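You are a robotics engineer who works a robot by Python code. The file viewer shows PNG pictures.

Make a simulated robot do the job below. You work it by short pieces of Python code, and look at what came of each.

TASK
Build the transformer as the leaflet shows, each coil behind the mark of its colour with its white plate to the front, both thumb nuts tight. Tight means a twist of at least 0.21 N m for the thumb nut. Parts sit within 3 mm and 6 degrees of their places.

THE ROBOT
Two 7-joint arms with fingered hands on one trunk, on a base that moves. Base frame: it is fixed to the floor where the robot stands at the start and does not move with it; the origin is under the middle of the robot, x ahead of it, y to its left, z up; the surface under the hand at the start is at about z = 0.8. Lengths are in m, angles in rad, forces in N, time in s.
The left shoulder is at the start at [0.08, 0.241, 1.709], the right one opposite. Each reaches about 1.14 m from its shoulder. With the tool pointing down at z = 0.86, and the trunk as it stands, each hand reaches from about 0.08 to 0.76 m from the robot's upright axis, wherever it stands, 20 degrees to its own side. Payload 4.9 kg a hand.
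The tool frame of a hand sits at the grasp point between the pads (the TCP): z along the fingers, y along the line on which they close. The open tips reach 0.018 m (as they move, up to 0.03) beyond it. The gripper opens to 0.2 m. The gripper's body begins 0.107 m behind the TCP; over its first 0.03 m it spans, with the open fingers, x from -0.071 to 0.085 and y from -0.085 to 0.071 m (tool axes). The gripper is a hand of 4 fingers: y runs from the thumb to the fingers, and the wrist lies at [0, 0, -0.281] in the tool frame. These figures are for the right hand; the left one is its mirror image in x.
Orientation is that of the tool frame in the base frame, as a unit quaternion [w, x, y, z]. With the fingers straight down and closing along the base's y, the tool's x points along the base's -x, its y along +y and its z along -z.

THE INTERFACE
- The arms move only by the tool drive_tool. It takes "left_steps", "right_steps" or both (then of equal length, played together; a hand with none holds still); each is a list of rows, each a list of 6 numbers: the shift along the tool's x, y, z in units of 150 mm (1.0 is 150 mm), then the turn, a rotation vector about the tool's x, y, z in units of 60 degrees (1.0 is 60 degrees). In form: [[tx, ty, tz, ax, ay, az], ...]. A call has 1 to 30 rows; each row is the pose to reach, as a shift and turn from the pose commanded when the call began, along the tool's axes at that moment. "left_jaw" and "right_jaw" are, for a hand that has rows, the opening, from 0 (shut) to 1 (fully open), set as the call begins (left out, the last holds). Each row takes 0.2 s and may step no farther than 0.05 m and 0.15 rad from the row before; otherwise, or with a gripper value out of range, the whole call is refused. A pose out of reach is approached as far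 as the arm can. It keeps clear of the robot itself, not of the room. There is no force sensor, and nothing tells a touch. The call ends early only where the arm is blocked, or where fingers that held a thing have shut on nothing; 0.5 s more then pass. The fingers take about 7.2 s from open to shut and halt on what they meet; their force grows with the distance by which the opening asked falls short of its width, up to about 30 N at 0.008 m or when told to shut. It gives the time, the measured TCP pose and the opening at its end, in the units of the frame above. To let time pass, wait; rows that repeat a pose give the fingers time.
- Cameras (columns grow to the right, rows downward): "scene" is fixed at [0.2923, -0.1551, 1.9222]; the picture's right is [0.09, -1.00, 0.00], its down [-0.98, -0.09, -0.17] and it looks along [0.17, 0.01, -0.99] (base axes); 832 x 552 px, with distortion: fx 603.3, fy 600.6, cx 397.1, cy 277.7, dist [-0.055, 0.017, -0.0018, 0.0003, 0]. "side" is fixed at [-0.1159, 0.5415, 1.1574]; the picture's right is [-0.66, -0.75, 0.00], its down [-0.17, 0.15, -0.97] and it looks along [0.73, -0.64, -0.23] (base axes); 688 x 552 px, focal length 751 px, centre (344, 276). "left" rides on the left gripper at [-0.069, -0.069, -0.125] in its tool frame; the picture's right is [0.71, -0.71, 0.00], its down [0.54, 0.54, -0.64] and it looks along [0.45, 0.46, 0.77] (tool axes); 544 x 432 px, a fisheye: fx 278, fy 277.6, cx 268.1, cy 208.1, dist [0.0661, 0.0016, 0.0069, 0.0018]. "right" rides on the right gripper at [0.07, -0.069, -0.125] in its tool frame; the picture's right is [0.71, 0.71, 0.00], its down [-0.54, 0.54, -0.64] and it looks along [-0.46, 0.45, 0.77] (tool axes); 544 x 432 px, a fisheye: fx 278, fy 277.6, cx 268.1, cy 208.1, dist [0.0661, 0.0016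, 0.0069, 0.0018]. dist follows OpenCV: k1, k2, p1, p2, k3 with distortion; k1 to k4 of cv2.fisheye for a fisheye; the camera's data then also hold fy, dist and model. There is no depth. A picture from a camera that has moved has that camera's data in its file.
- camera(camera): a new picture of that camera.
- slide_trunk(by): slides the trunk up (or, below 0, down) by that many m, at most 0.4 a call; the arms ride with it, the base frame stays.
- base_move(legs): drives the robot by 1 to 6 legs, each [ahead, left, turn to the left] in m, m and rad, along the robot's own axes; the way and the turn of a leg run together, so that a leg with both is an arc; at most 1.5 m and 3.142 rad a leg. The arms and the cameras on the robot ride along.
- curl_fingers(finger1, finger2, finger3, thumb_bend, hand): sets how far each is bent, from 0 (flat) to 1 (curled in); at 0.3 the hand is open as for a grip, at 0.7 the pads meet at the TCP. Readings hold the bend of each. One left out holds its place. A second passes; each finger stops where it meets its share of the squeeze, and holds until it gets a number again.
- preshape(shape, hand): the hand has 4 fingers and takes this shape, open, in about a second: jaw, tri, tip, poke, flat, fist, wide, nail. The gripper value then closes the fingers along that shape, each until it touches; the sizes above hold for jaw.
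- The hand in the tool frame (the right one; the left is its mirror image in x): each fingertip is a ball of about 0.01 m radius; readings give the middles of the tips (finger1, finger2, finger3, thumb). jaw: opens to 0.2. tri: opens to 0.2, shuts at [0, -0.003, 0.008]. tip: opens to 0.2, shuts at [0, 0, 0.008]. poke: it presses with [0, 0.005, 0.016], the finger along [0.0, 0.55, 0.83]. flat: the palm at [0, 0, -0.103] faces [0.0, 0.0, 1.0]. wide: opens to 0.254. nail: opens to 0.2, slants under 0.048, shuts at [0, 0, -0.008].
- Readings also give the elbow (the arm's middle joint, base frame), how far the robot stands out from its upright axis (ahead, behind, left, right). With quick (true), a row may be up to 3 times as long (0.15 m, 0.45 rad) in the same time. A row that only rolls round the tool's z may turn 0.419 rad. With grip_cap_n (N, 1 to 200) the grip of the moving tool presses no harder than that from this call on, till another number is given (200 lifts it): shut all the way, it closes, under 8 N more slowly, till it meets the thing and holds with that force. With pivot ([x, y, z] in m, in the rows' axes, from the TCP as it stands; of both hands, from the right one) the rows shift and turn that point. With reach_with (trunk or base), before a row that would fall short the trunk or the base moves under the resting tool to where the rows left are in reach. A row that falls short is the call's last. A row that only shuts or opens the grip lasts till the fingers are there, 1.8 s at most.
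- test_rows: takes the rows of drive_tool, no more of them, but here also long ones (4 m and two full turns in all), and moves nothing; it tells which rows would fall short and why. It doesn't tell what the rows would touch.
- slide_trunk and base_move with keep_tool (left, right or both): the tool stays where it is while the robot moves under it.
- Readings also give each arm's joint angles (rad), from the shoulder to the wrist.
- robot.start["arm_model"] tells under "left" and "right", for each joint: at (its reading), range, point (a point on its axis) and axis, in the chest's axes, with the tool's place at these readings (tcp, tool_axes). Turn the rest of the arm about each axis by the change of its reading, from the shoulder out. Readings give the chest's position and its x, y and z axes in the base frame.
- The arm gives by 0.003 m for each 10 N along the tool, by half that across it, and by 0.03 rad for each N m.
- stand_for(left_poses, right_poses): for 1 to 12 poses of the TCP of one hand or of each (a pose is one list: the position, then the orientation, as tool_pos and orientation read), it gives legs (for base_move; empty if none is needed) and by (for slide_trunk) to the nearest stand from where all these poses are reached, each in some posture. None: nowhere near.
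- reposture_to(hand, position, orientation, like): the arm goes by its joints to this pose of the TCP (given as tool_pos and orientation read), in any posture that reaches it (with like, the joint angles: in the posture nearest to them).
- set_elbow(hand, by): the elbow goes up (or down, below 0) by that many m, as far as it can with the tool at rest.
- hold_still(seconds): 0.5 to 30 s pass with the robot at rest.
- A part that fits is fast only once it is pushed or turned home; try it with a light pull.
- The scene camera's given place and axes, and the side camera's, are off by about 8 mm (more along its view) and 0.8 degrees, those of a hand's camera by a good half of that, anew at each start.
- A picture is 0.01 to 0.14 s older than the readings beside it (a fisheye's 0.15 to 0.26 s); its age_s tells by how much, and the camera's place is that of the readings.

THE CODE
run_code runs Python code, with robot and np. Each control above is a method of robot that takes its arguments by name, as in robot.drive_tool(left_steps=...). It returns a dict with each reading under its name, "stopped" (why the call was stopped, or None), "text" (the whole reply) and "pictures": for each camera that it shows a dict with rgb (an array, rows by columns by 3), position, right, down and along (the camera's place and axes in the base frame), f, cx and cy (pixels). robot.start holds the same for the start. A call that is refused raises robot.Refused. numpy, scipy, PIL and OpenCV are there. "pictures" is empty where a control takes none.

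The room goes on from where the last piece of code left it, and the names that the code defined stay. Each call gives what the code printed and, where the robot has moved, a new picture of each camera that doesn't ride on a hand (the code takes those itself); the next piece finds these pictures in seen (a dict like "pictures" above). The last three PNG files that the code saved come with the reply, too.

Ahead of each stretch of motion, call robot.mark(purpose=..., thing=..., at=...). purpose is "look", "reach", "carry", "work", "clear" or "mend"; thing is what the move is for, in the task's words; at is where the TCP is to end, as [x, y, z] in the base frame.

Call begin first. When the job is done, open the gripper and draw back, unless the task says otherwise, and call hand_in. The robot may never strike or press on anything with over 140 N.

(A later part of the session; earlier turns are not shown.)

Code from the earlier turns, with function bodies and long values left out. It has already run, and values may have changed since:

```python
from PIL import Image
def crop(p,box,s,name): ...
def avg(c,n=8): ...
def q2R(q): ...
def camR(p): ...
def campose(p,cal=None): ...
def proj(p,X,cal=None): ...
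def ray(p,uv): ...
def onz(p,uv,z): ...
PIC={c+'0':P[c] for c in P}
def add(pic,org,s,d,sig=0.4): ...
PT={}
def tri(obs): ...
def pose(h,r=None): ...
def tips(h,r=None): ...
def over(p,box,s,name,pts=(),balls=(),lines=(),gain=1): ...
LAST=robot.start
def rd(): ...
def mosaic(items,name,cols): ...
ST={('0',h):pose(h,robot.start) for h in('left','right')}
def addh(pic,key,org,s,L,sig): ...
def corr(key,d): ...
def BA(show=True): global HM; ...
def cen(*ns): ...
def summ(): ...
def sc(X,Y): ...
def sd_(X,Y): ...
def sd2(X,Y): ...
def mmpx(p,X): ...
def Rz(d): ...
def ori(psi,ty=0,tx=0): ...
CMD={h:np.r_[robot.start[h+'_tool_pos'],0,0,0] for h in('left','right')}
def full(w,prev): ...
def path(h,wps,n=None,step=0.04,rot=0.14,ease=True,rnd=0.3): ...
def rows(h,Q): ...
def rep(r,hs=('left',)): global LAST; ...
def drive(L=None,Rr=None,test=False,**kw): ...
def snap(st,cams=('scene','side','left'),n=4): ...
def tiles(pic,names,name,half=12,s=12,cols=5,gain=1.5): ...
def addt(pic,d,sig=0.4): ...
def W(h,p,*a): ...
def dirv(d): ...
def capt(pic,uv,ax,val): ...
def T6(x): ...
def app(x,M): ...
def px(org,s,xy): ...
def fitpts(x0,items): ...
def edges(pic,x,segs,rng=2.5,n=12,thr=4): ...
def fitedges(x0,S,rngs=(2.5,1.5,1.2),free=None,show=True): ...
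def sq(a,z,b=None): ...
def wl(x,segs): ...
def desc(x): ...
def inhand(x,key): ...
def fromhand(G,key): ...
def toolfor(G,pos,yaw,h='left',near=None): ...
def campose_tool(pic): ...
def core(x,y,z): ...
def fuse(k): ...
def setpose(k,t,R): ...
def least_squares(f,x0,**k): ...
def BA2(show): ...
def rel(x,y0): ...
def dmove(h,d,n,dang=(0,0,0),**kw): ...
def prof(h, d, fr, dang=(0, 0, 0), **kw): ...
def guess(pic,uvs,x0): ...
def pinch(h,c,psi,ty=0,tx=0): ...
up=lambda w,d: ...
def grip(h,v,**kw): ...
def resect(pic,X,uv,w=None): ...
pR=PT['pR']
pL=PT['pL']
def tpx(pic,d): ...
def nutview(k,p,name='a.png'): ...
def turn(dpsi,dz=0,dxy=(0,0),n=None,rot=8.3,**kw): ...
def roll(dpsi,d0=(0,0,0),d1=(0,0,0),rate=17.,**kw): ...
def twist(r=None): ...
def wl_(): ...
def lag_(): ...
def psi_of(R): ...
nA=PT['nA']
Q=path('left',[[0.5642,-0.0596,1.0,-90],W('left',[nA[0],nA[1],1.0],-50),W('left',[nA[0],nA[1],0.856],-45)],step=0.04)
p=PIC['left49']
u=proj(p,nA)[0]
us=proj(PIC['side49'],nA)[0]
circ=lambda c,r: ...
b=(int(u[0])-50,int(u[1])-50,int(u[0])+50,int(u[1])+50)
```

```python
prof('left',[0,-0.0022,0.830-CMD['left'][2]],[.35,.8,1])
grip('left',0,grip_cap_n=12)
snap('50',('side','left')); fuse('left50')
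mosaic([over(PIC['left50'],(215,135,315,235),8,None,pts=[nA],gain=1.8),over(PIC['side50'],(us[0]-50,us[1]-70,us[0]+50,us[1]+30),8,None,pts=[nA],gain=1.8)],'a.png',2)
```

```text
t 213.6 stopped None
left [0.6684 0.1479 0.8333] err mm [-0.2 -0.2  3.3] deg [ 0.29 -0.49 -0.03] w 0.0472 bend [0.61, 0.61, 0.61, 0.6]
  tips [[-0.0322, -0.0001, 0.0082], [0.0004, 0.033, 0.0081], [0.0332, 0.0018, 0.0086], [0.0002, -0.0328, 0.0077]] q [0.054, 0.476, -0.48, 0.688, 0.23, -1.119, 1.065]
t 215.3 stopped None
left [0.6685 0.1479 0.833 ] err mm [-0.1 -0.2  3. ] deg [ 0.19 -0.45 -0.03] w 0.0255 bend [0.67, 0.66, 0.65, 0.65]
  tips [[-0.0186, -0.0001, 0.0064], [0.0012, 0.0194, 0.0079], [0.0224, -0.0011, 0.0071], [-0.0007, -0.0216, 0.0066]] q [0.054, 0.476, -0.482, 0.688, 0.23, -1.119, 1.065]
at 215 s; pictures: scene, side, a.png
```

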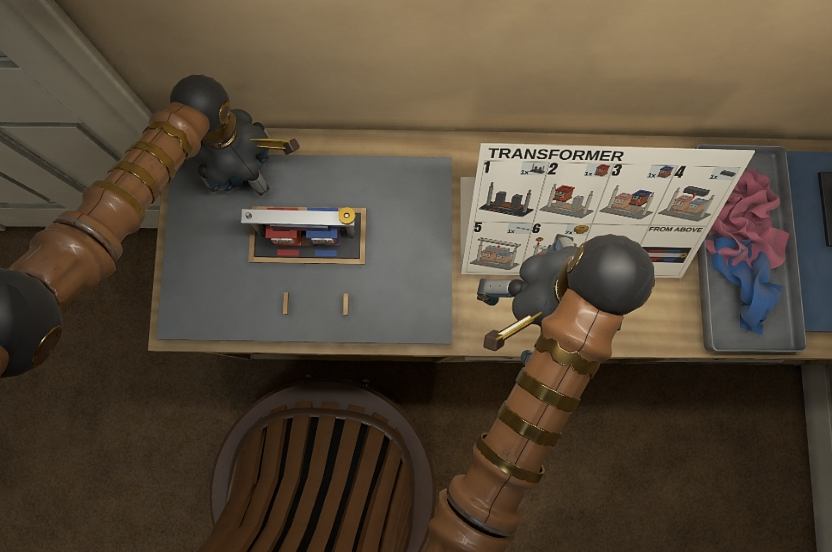

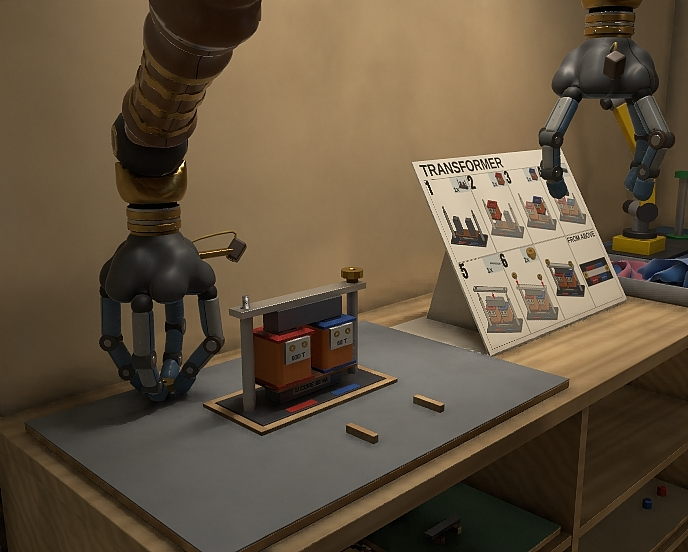

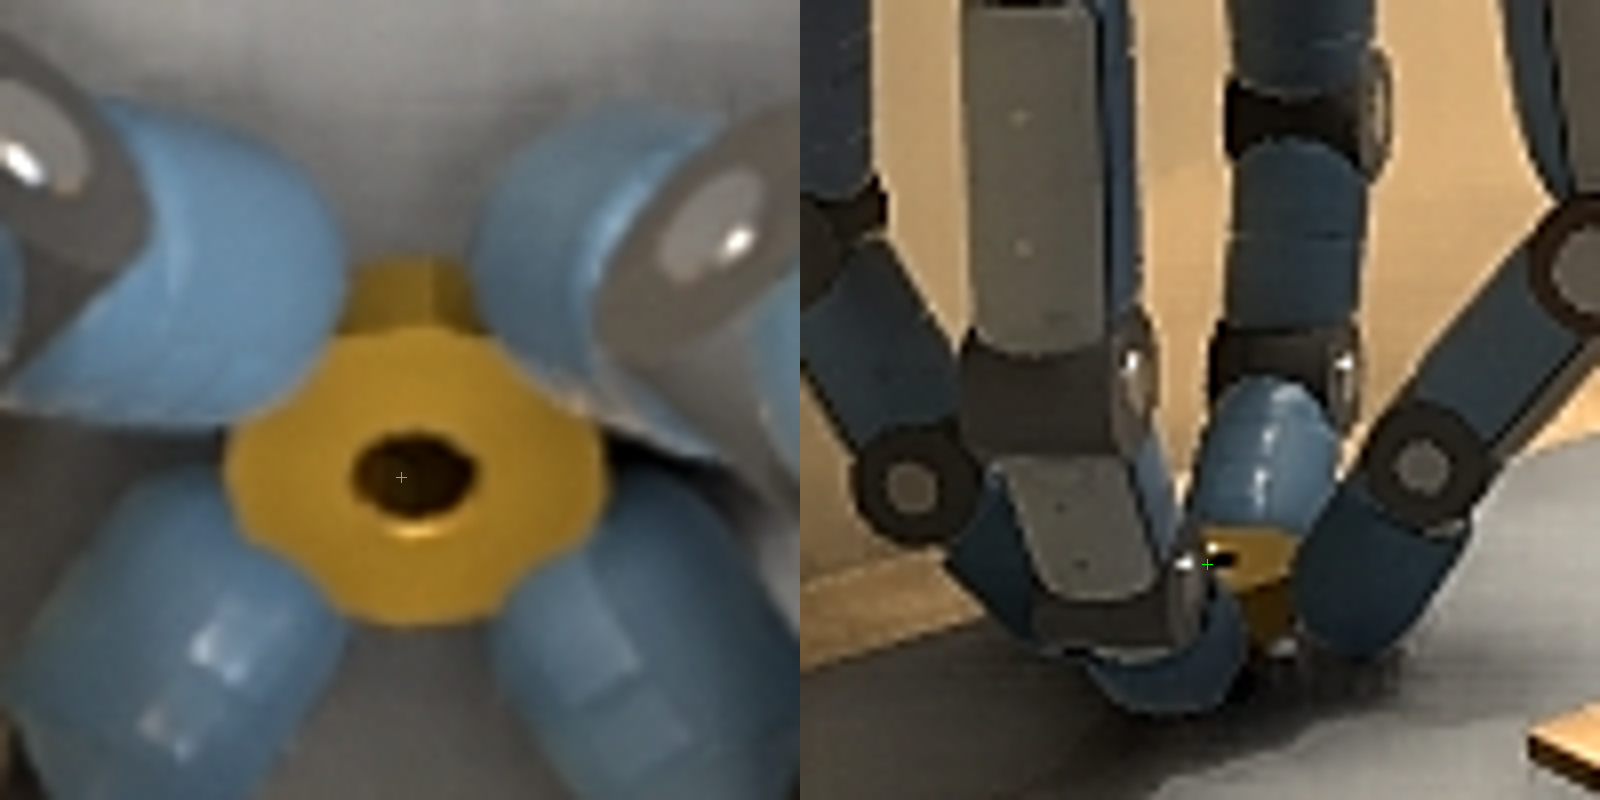

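```python
p=PIC['left50']; t,R=ST[('50','left')]
def intool(p,uv,zt):
    t,R=ST[(p['st'],'left')]
    X=onz(p,uv,t[2]-zt); return R.T@(np.array(X).ravel()-t)
for zt in(0.005,0.006,0.007): print(intool(p,(266.5,194.4),zt)*1000)
robot.mark(purpose='carry',thing='thumb nut',at=[0.5536,0.1031,0.962])
g=np.array([0.0012,-0.0006,0.006])
tg=pL-ori(52)@g; tg[2]=0.977; print(tg)
c=CMD['left'].copy()
Q0=np.array([c+[0,0,dz,0,0,0] for dz in (0.006,0.02)])
CMD['left']=Q0[-1]
Q1=path('left',[[c[0]-0.005,c[1],1.005,-35],W('left',[tg[0],tg[1],1.005],48),W('left',tg,52)],step=0.04,rot=0.145)
CMD['left']=c
Q=np.vstack([Q0,Q1]); print(Q.round(4)); drive(Q,test=True)
```

```text
[ 1.2301 -0.5422  4.9935]
[ 1.7678 -0.0006  5.9966]
[2.3054 0.541  6.9998]
[0.5539 0.1044 0.977 ]
[[  0.6686   0.1481   0.836  -45.       0.       0.    ]
 [  0.6686   0.1481   0.85   -45.       0.       0.    ]
 [  0.6679   0.1481   0.8698 -43.7225   0.       0.    ]
 [  0.6666   0.1481   0.9094 -41.1674   0.       0.    ]
 [  0.6654   0.1481   0.949  -38.6124   0.       0.    ]
 [  0.6601   0.1465   0.9852 -33.1419   0.       0.    ]
 [  0.6499   0.1427   0.9989 -24.9122   0.       0.    ]
 [  0.6393   0.1387   1.0036 -16.6824   0.       0.    ]
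 [  0.6285   0.1345   1.0045  -8.4526   0.       0.    ]
 [  0.6176   0.1303   1.0044  -0.2228   0.       0.    ]
 [  0.6067   0.1261   1.0042   8.007    0.       0.    ]
 [  0.5958   0.1219   1.0041  16.2368   0.       0.    ]
 [  0.585    0.1177   1.0039  24.4666   0.       0.    ]
 [  0.5742   0.1135   1.0034  32.6964   0.       0.    ]
 [  0.5636   0.1094   1.0018  40.9262   0.       0.    ]
 [  0.5539   0.1057   0.9952  49.156    0.       0.    ]
 [  0.5539   0.1056   0.9755  52.       0.       0.    ]]
every row is in reach
left fingertips at the last pose, as now bent (base frame): [[0.565, 0.12, 0.97], [0.537, 0.116, 0.969], [0.541, 0.087, 0.97], [0.57, 0.092, 0.97]]
at 215 s; pictures: scene, side
```

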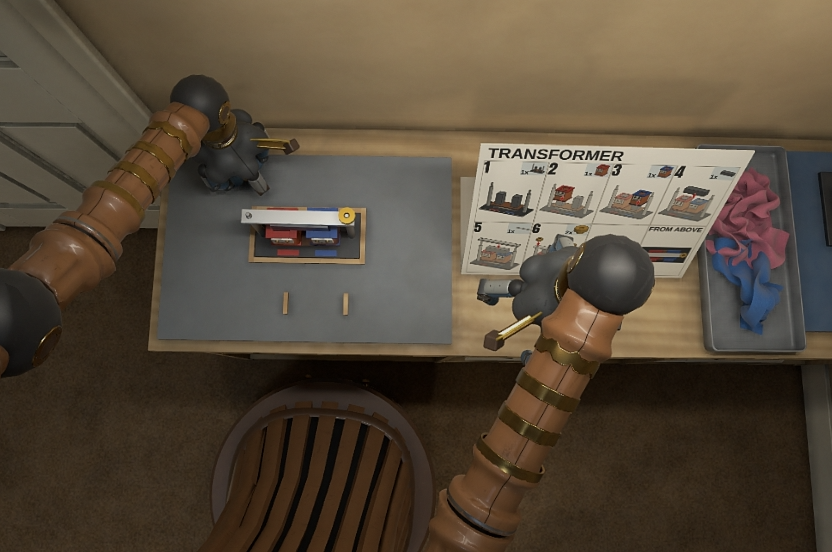

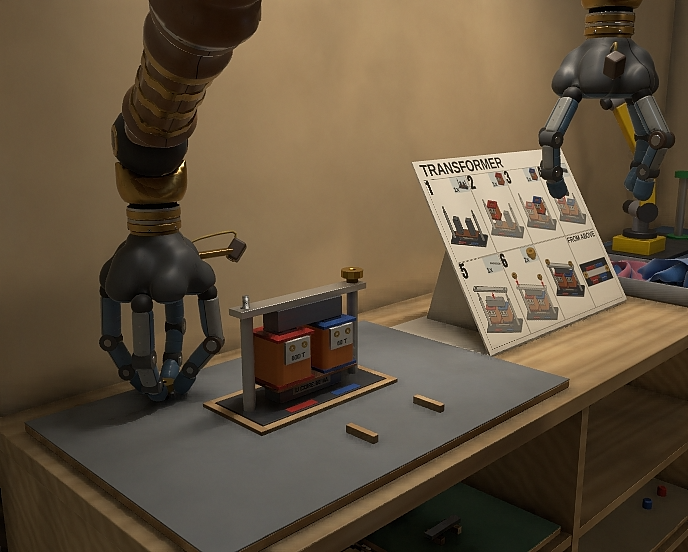

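```python
g=np.array([0.0015,-0.0003,0.0055]); tg=pL-ori(52)@g
Q[-2,:3]=[tg[0]+0.001,tg[1]+0.001,0.995]; Q[-1,:3]=[tg[0],tg[1]+0.0003,0.982]
Q=np.vstack([Q,Q[-1]]); Q[-1,2]=0.9745
drive(Q)
snap('51',('side','left','scene')); fuse('left51')
t,R=ST[('51','left')]; print(t, t+R@g, pL)
nutview('51',pL,'a.png')
Image.fromarray(PIC['left51']['rgb']).resize((1088,864)).save('b.png')
print(PT.keys())
```

```text
t 219.4 stopped None
left [0.5546 0.1039 0.9759] err mm [ 0.3 -0.9  1.4] deg [0.21 0.1  0.05] w 0.0256 bend [0.66, 0.66, 0.66, 0.65]
  tips [[-0.0208, 0.0009, 0.0071], [0.0001, 0.0196, 0.0081], [0.0219, 0.0009, 0.0072], [-0.0007, -0.0216, 0.0066]] q [0.026, 0.082, -0.333, 1.571, 0.026, -1.648, 2.787]
[0.555  0.1044 0.9762] [0.5543 0.1031 0.9707] [0.5536 0.1031 0.9485]
dict_keys(['bFL', 'bFR', 'bNL', 'bNR', 'barFL', 'barFR', 'barNL', 'barNR', 'bdFL', 'bdFR', 'bdNL', 'fiFL', 'fiFR', 'fiNL', 'fiNR', 'frFL', 'frFR', 'frNL', 'frNR', 'hL', 'hR', 'lFL', 'lFR', 'lNL', 'lNR', 'nA', 'nB', 'pL', 'pR', 'rFL', 'rFR', 'rNL', 'rNR', 'redF', 'redL', 'redN', 'redR', 'shFR', 'shNL', 'shNR', 'yFL', 'yFR', 'yNL', 'yNR', 'lbNR', 'lbNL', 'rbNR', 'rbNL', 'cNL', 'cFL', 'cFR', 'cNR'])
at 219 s; pictures: scene, side, a.png, b.png
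```

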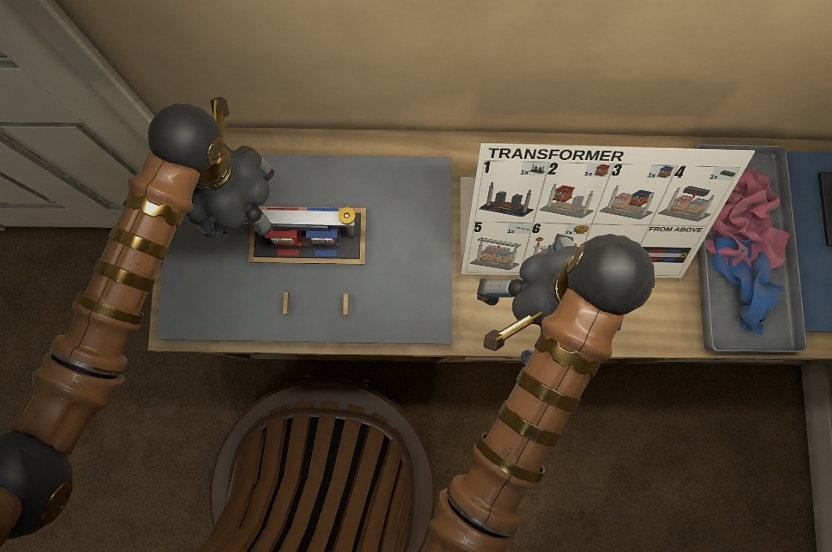

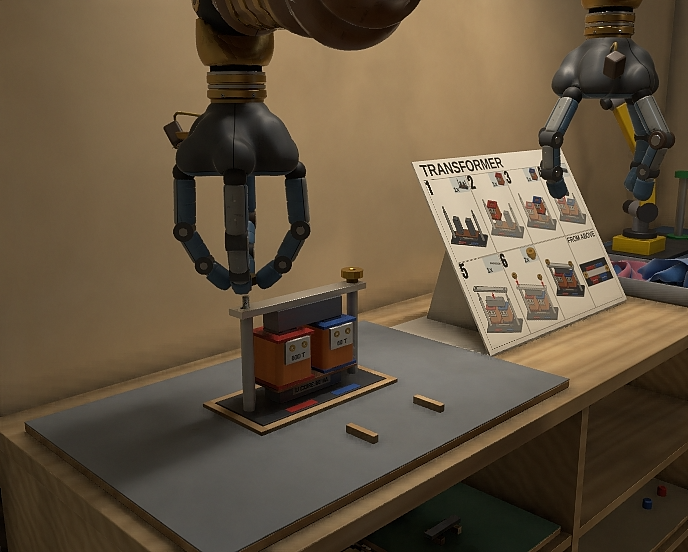

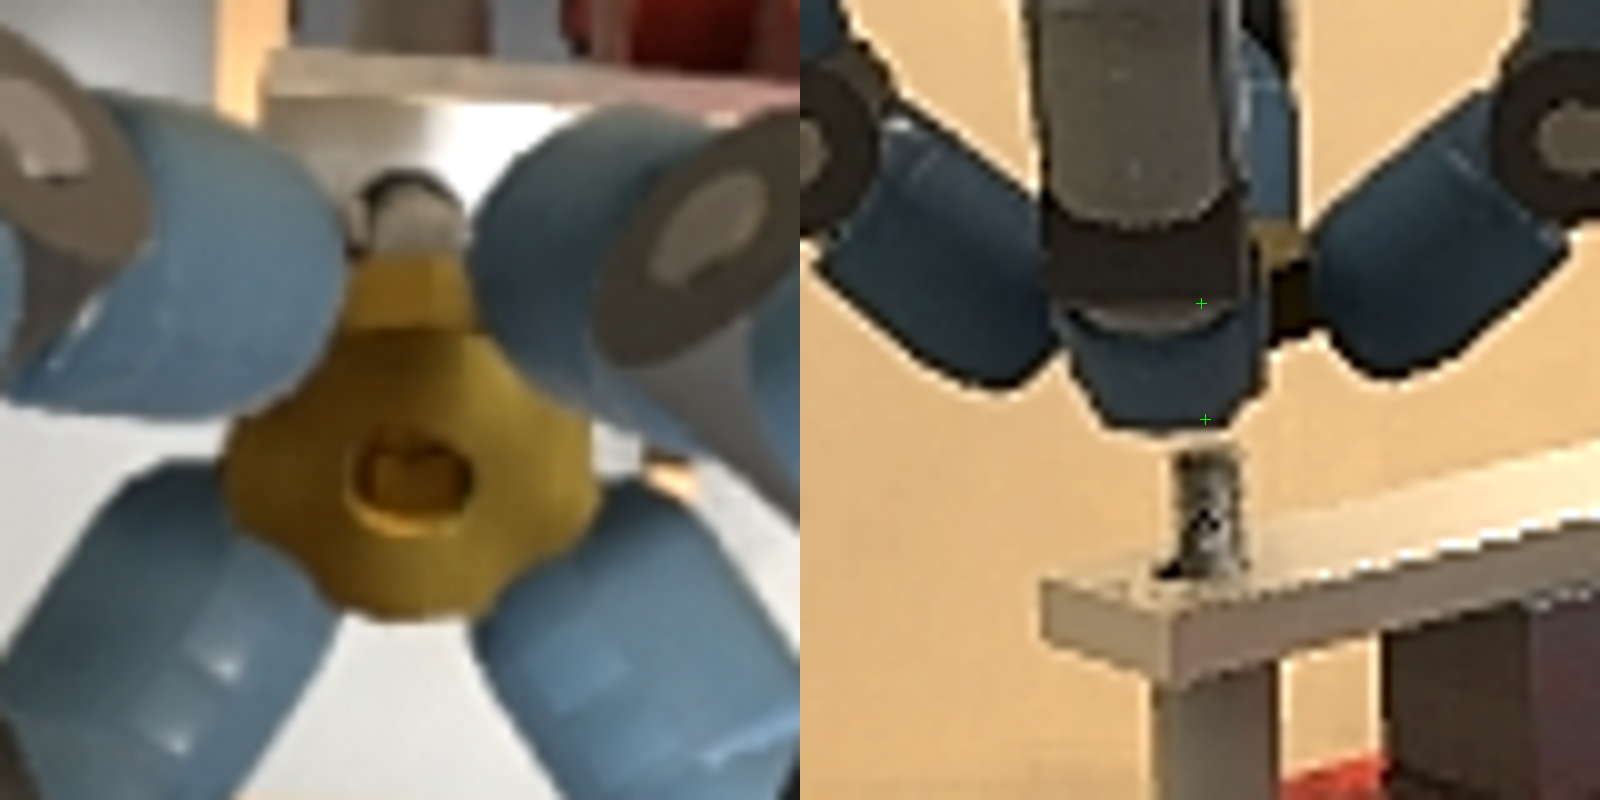

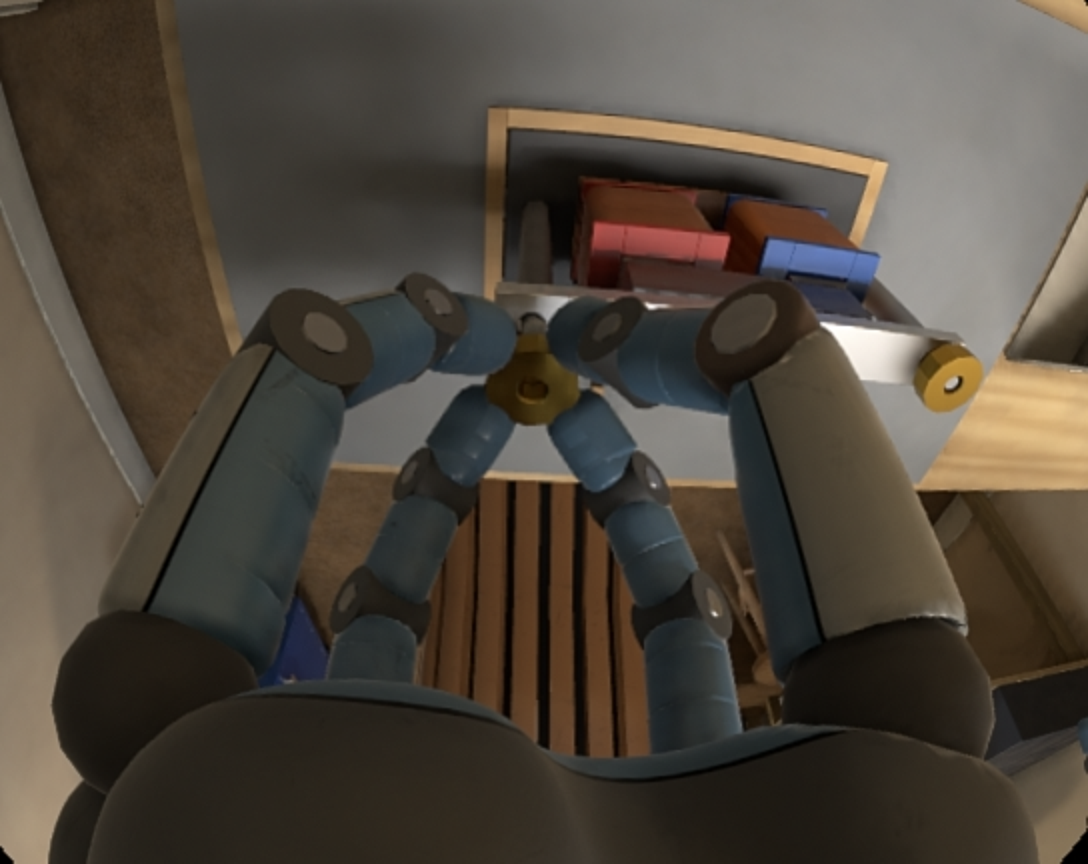

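```python
t,R=ST[('51','left')]; F=np.array(LAST['left_fingertips'])@R.T+t
uv=(215+411/8-.5,135+477/8-.5); g=intool(PIC['left51'],uv,0.0058); print(g*1000); cN=t+R@g; print(cN-pL)
u=proj(PIC['side51'],pL)[0].round()
L=[circ(cN,0.014),circ(cN-[0,0,.009],0.014),circ(pL,0.0035),circ(pL-[0,0,0.0137],0.0045)]
mosaic([over(PIC['left51'],(215,135,315,235),8,None,gain=1.8,lines=L,pts=[PT['cFL']]),over(PIC['side51'],(u[0]-40,u[1]-45,u[0]+40,u[1]+35),10,None,gain=1.8,lines=L,balls=F,pts=[PT['cFL'],PT['cNL']])],'a.png',2)
```

```text
[1.2595 0.0103 5.7994]
[0.0006 0.0003 0.0219]
at 219 s; pictures: a.png
```

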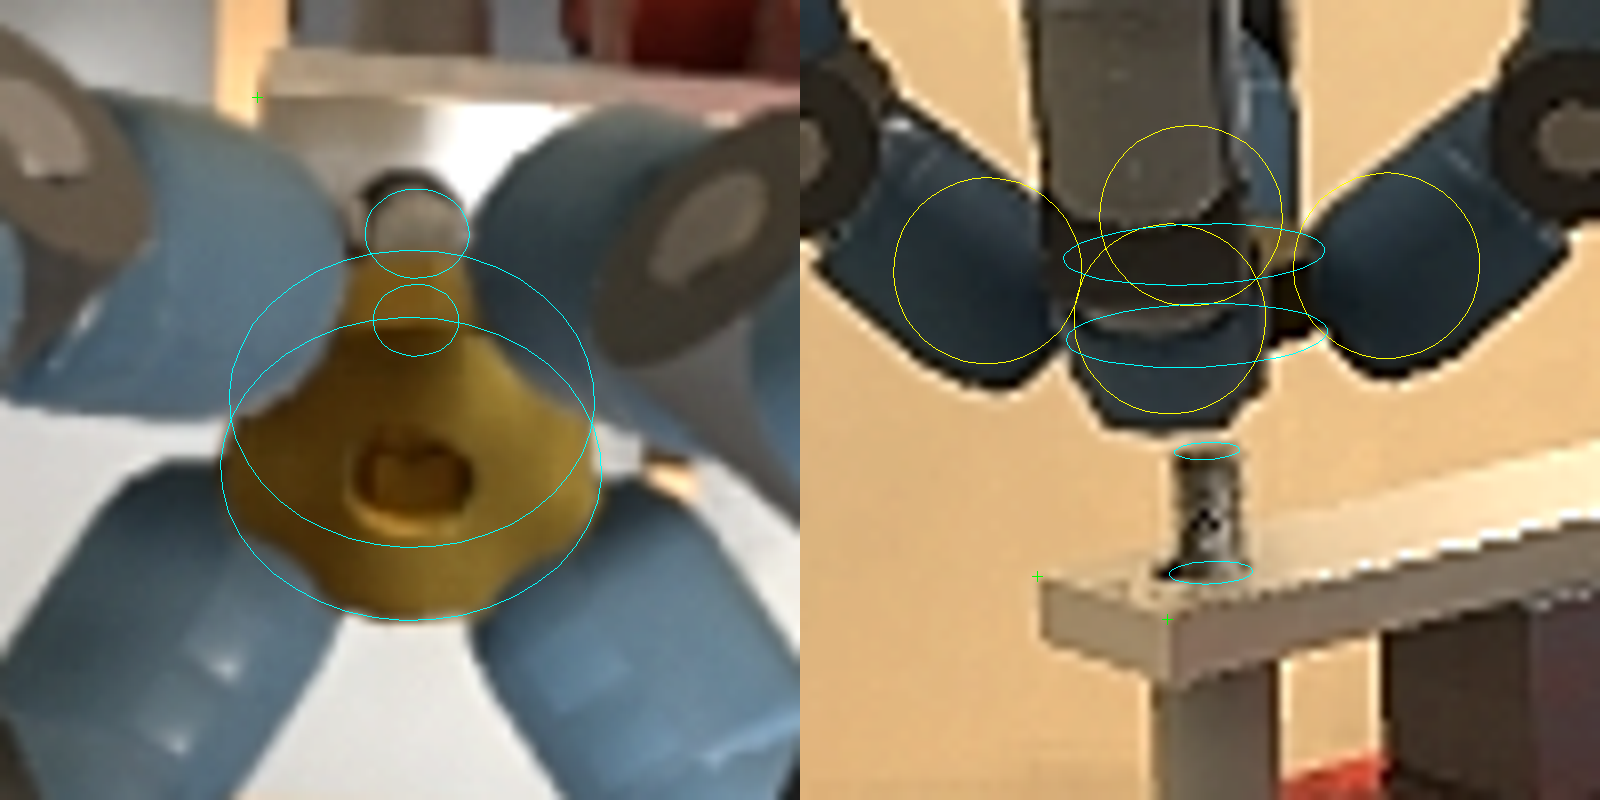

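```python
prof('left',[-0.0006,-0.0002,-0.009],[.25,.5,.75,1])
snap('52',('side','left')); fuse('left52')
def nv(k,name='a.png'):
    t,R=ST[(k,'left')]; cN=t+R@g; print('nut-pL',((cN-pL)*1000).round(1))
    u=proj(PIC['side'+k],pL)[0].round()
    L=[circ(cN,0.014),circ(cN-[0,0,.009],0.014)]
    mosaic([over(PIC['left'+k],(215,135,315,235),8,None,gain=1.8,lines=L[:1],pts=[PT['cFL'],PT['cNL']]),over(PIC['side'+k],(u[0]-40,u[1]-45,u[0]+40,u[1]+35),10,None,gain=1.8,lines=L,pts=[PT['cFL'],PT['cNL']])],name,2)
nv('52')
```

```text
t 220.6 stopped None
left [0.5542 0.1044 0.9665] err mm [ 0.5 -0.2  1. ] deg [0.1  0.05 0.05] w 0.0252 bend [0.66, 0.66, 0.66, 0.65]
  tips [[-0.0208, 0.0009, 0.0071], [0.0001, 0.0196, 0.0081], [0.0219, -0.0014, 0.0073], [-0.0007, -0.0216, 0.0066]] q [0.024, 0.08, -0.333, 1.552, 0.024, -1.627, 2.787]
nut-pL [-0.2  0.  13. ]
at 221 s; pictures: scene, side, a.png
```

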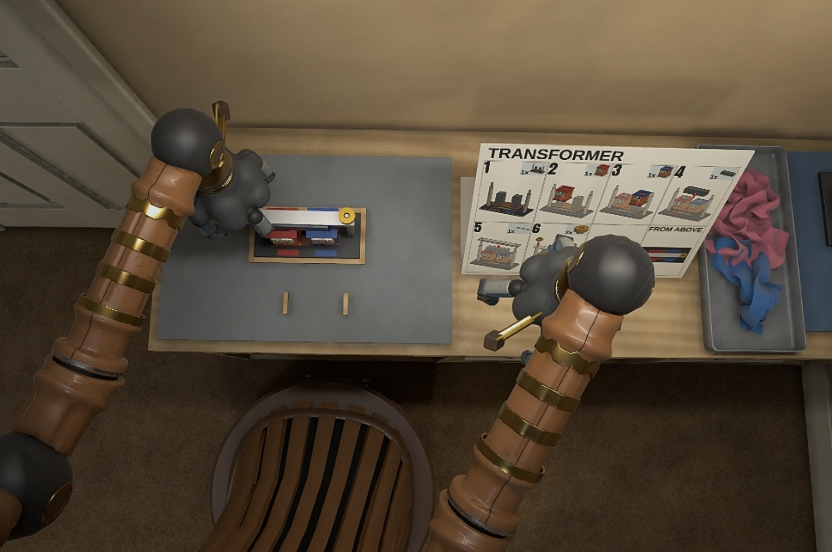

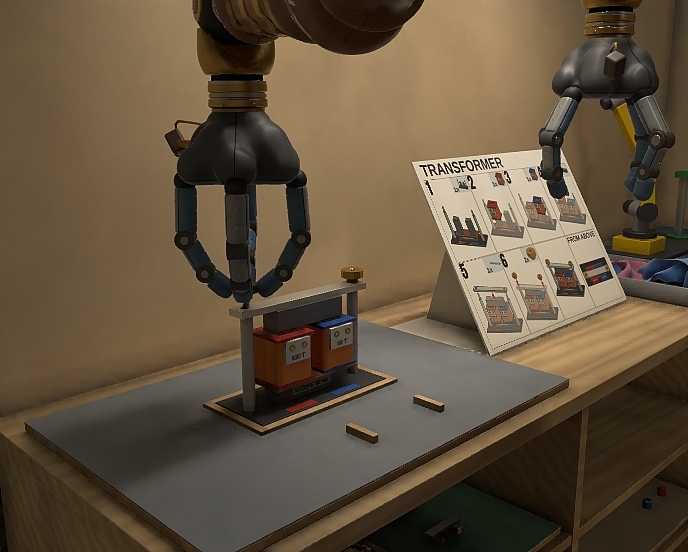

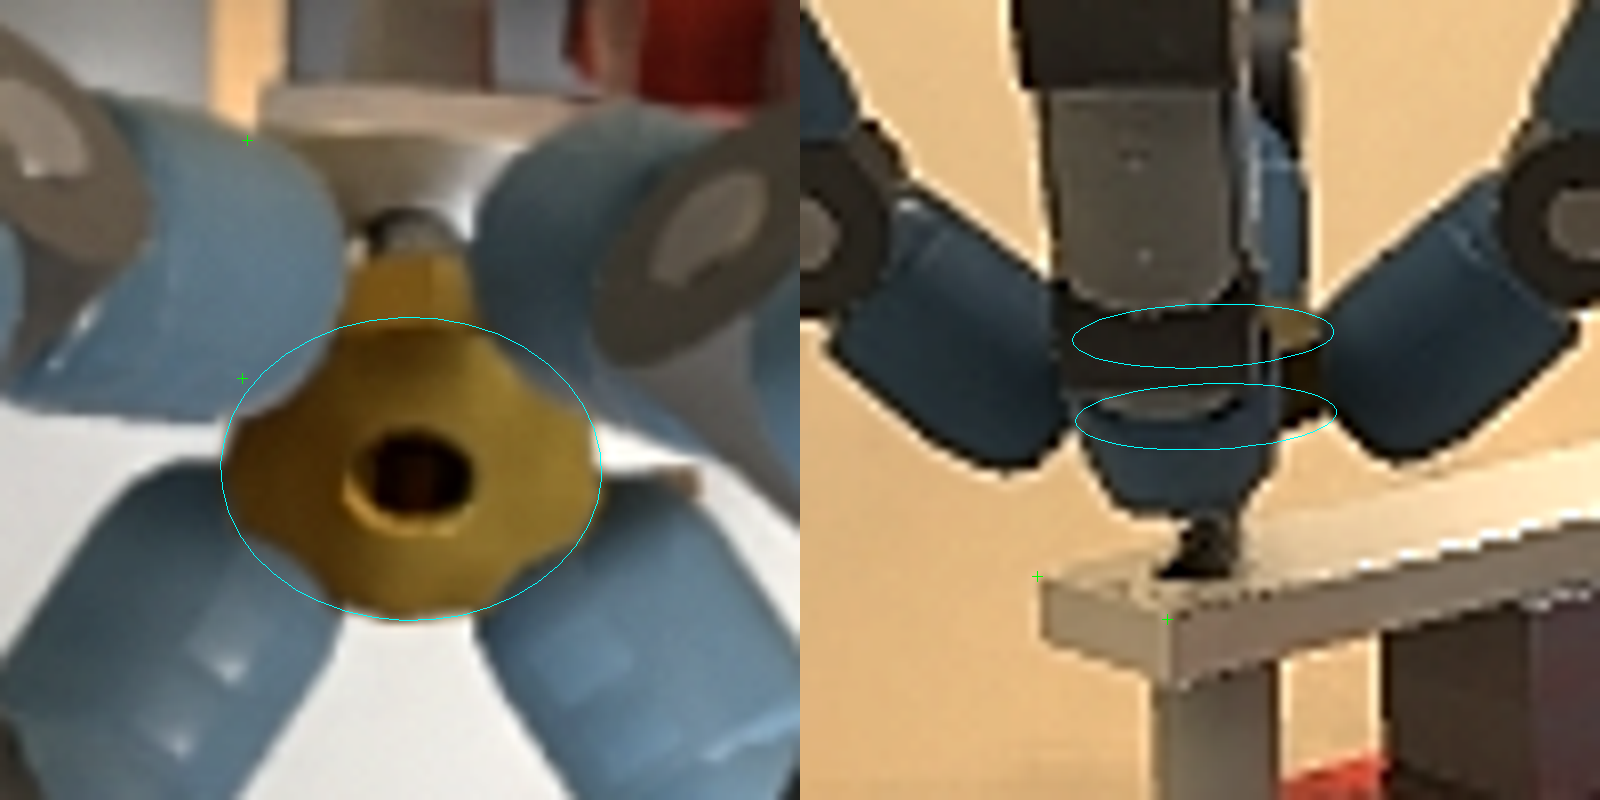

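```python
prof('left',[0,0,-0.0068],[.35,.7,1])
snap('53',('side','left')); fuse('left53'); nv('53','a.png')
robot.mark(purpose='work',thing='thumb nut',at=[0.5536,0.1031,0.9555])
gxy=np.array([g[0],g[1],0])
turn(-135,dz=-0.0005); twist()
snap('54',('side','left')); fuse('left54'); nv('54','b.png')
```

```text
t 221.6 stopped None
left [0.5534 0.1031 0.9603] err mm [-0.3 -1.5  1.6] deg [0.1  0.05 0.05] w 0.0252 bend [0.66, 0.66, 0.66, 0.65]
  tips [[-0.0201, -0.0004, 0.0078], [0.0001, 0.0196, 0.0081], [0.0219, -0.0014, 0.0073], [-0.0007, -0.0216, 0.0066]] q [0.023, 0.082, -0.333, 1.536, 0.024, -1.611, 2.789]
nut-pL [-0.3 -1.2  6.6]
t 225.6 stopped None
left [0.5547 0.1007 0.96  ] err mm [ 1.7 -1.7  1.8] deg [ 0.19 -0.48 -0.03] w 0.0256 bend [0.66, 0.66, 0.66, 0.65]
  tips [[-0.0199, 0.0001, 0.0065], [-0.0001, 0.0206, 0.008], [0.0216, 0.0008, 0.007], [0.0001, -0.0197, 0.0067]] q [0.096, 0.08, -0.421, 1.538, 0.026, -1.602, 0.445]
>> tip lag mm [ 0.1 -0.1 -0.8 -0.1] mean -0.22 wrist lag deg -0.03
nut-pL [ 0.1 -0.9  5.5]
at 226 s; pictures: scene, side, a.png, b.png
```

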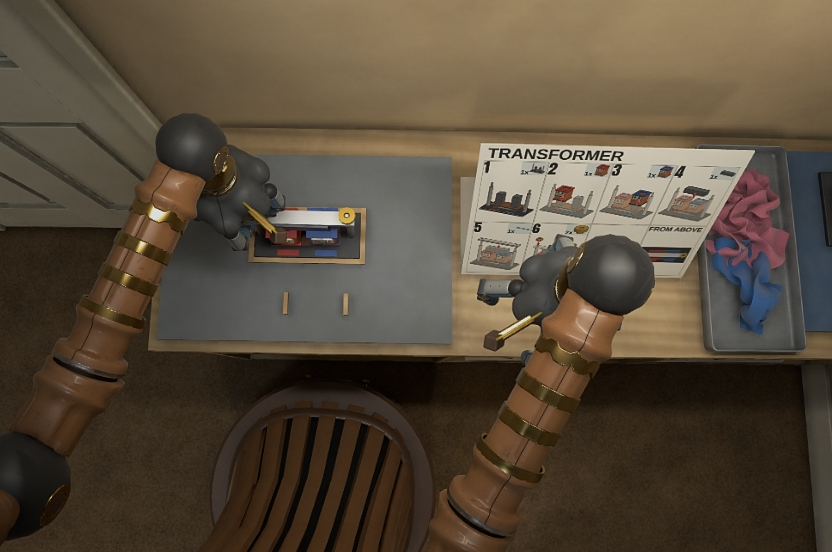

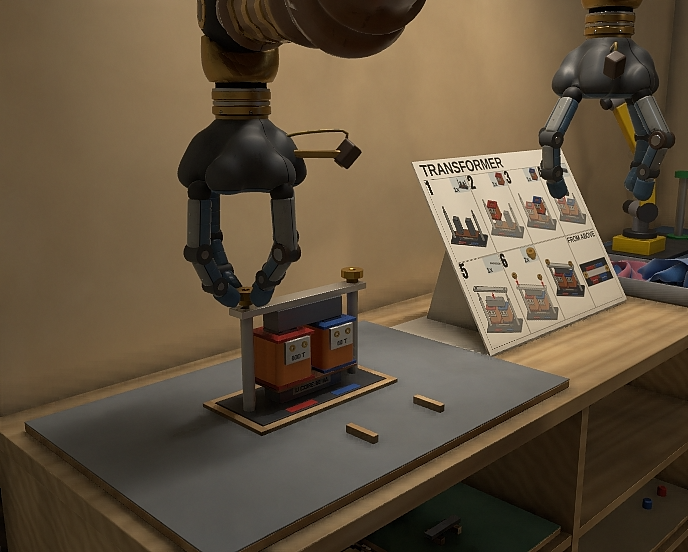

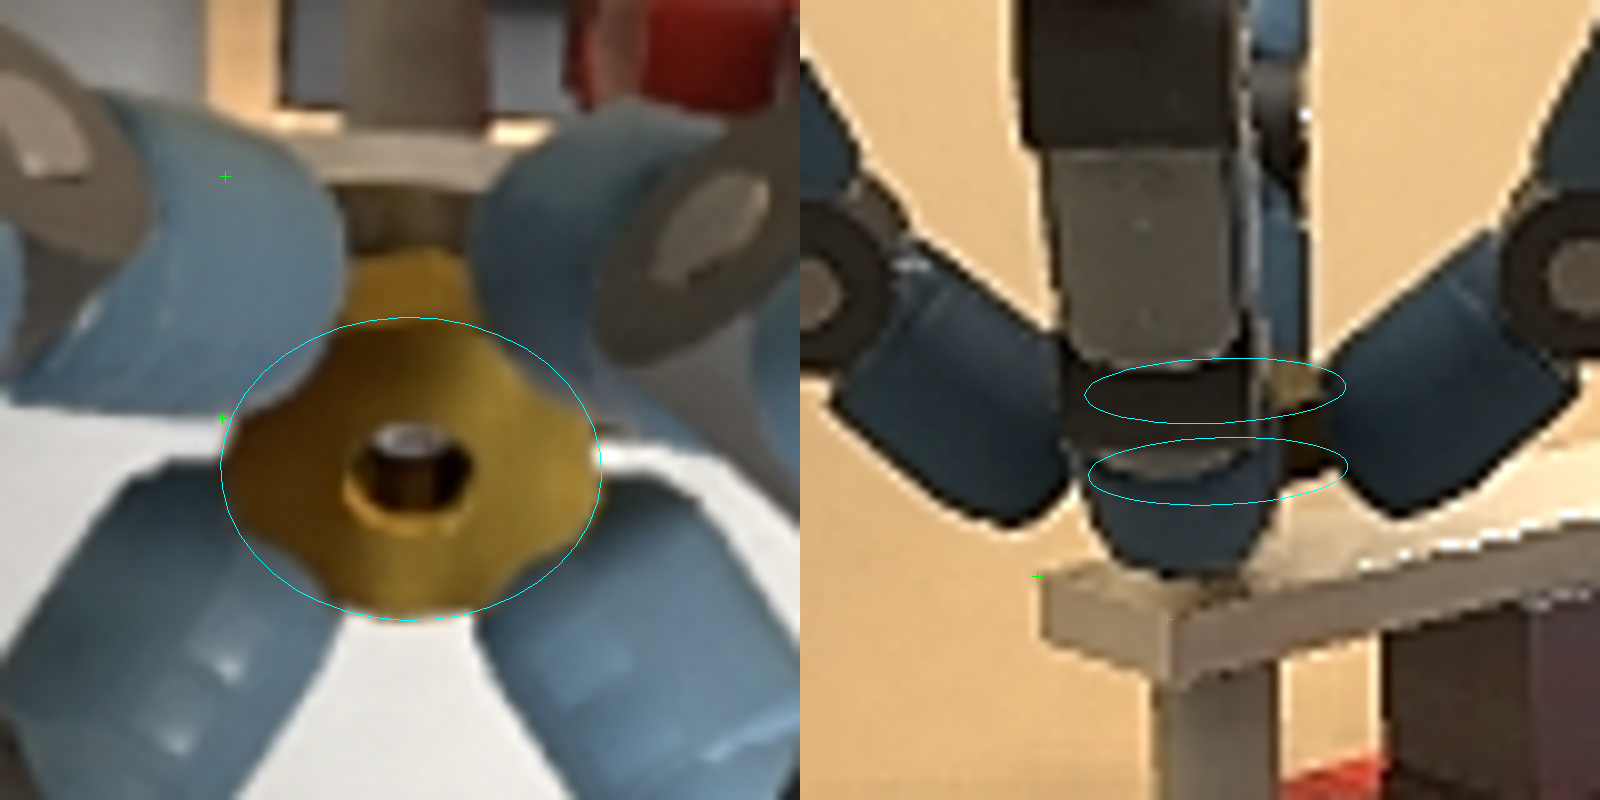

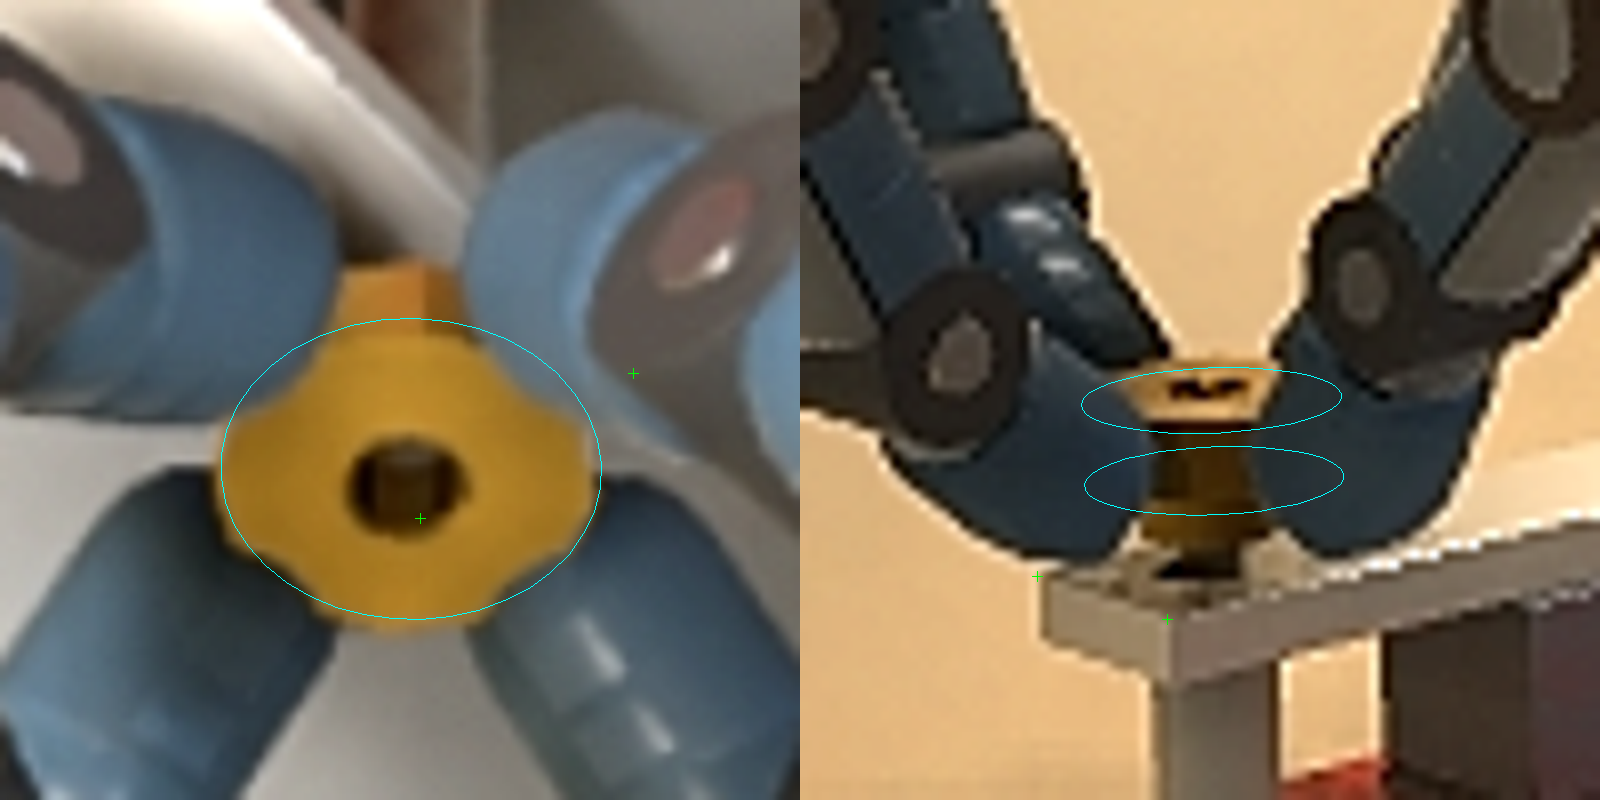

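```python
print([l for l in LAST['text'].split('\n') if 'allow' in l])
turn(-190,dz=-0.0007); twist()
print([l for l in LAST['text'].split('\n') if 'allow' in l], CMD['left'])
snap('55',('side','left')); fuse('left55'); nv('55','b.png')
```

```text
["left joints allow a turn about the tool's z of: [3.491, -2.443]"]
t 230.7 stopped None
left [0.5546 0.1028 0.9593] err mm [ 1.6 -2.1  1.8] deg [-0.17 -0.16 -0.08] w 0.0253 bend [0.66, 0.66, 0.66, 0.65]
  tips [[-0.019, -0.0012, 0.0075], [-0.0006, 0.0195, 0.008], [0.0216, 0.0008, 0.007], [-0.0003, -0.0211, 0.0071]] q [0.332, 0.091, -0.67, 1.541, 0.056, -1.604, -2.855]
>> tip lag mm [-1.2 -0.6 -0.8  0.3] mean -0.57 wrist lag deg -0.08
["left joints allow a turn about the tool's z of: [0.175, -5.76]"] [   0.553     0.1049    0.9575 -273.        0.        0.    ]
nut-pL [ 0.2 -1.7  5.1]
at 231 s; pictures: scene, side, b.png
```

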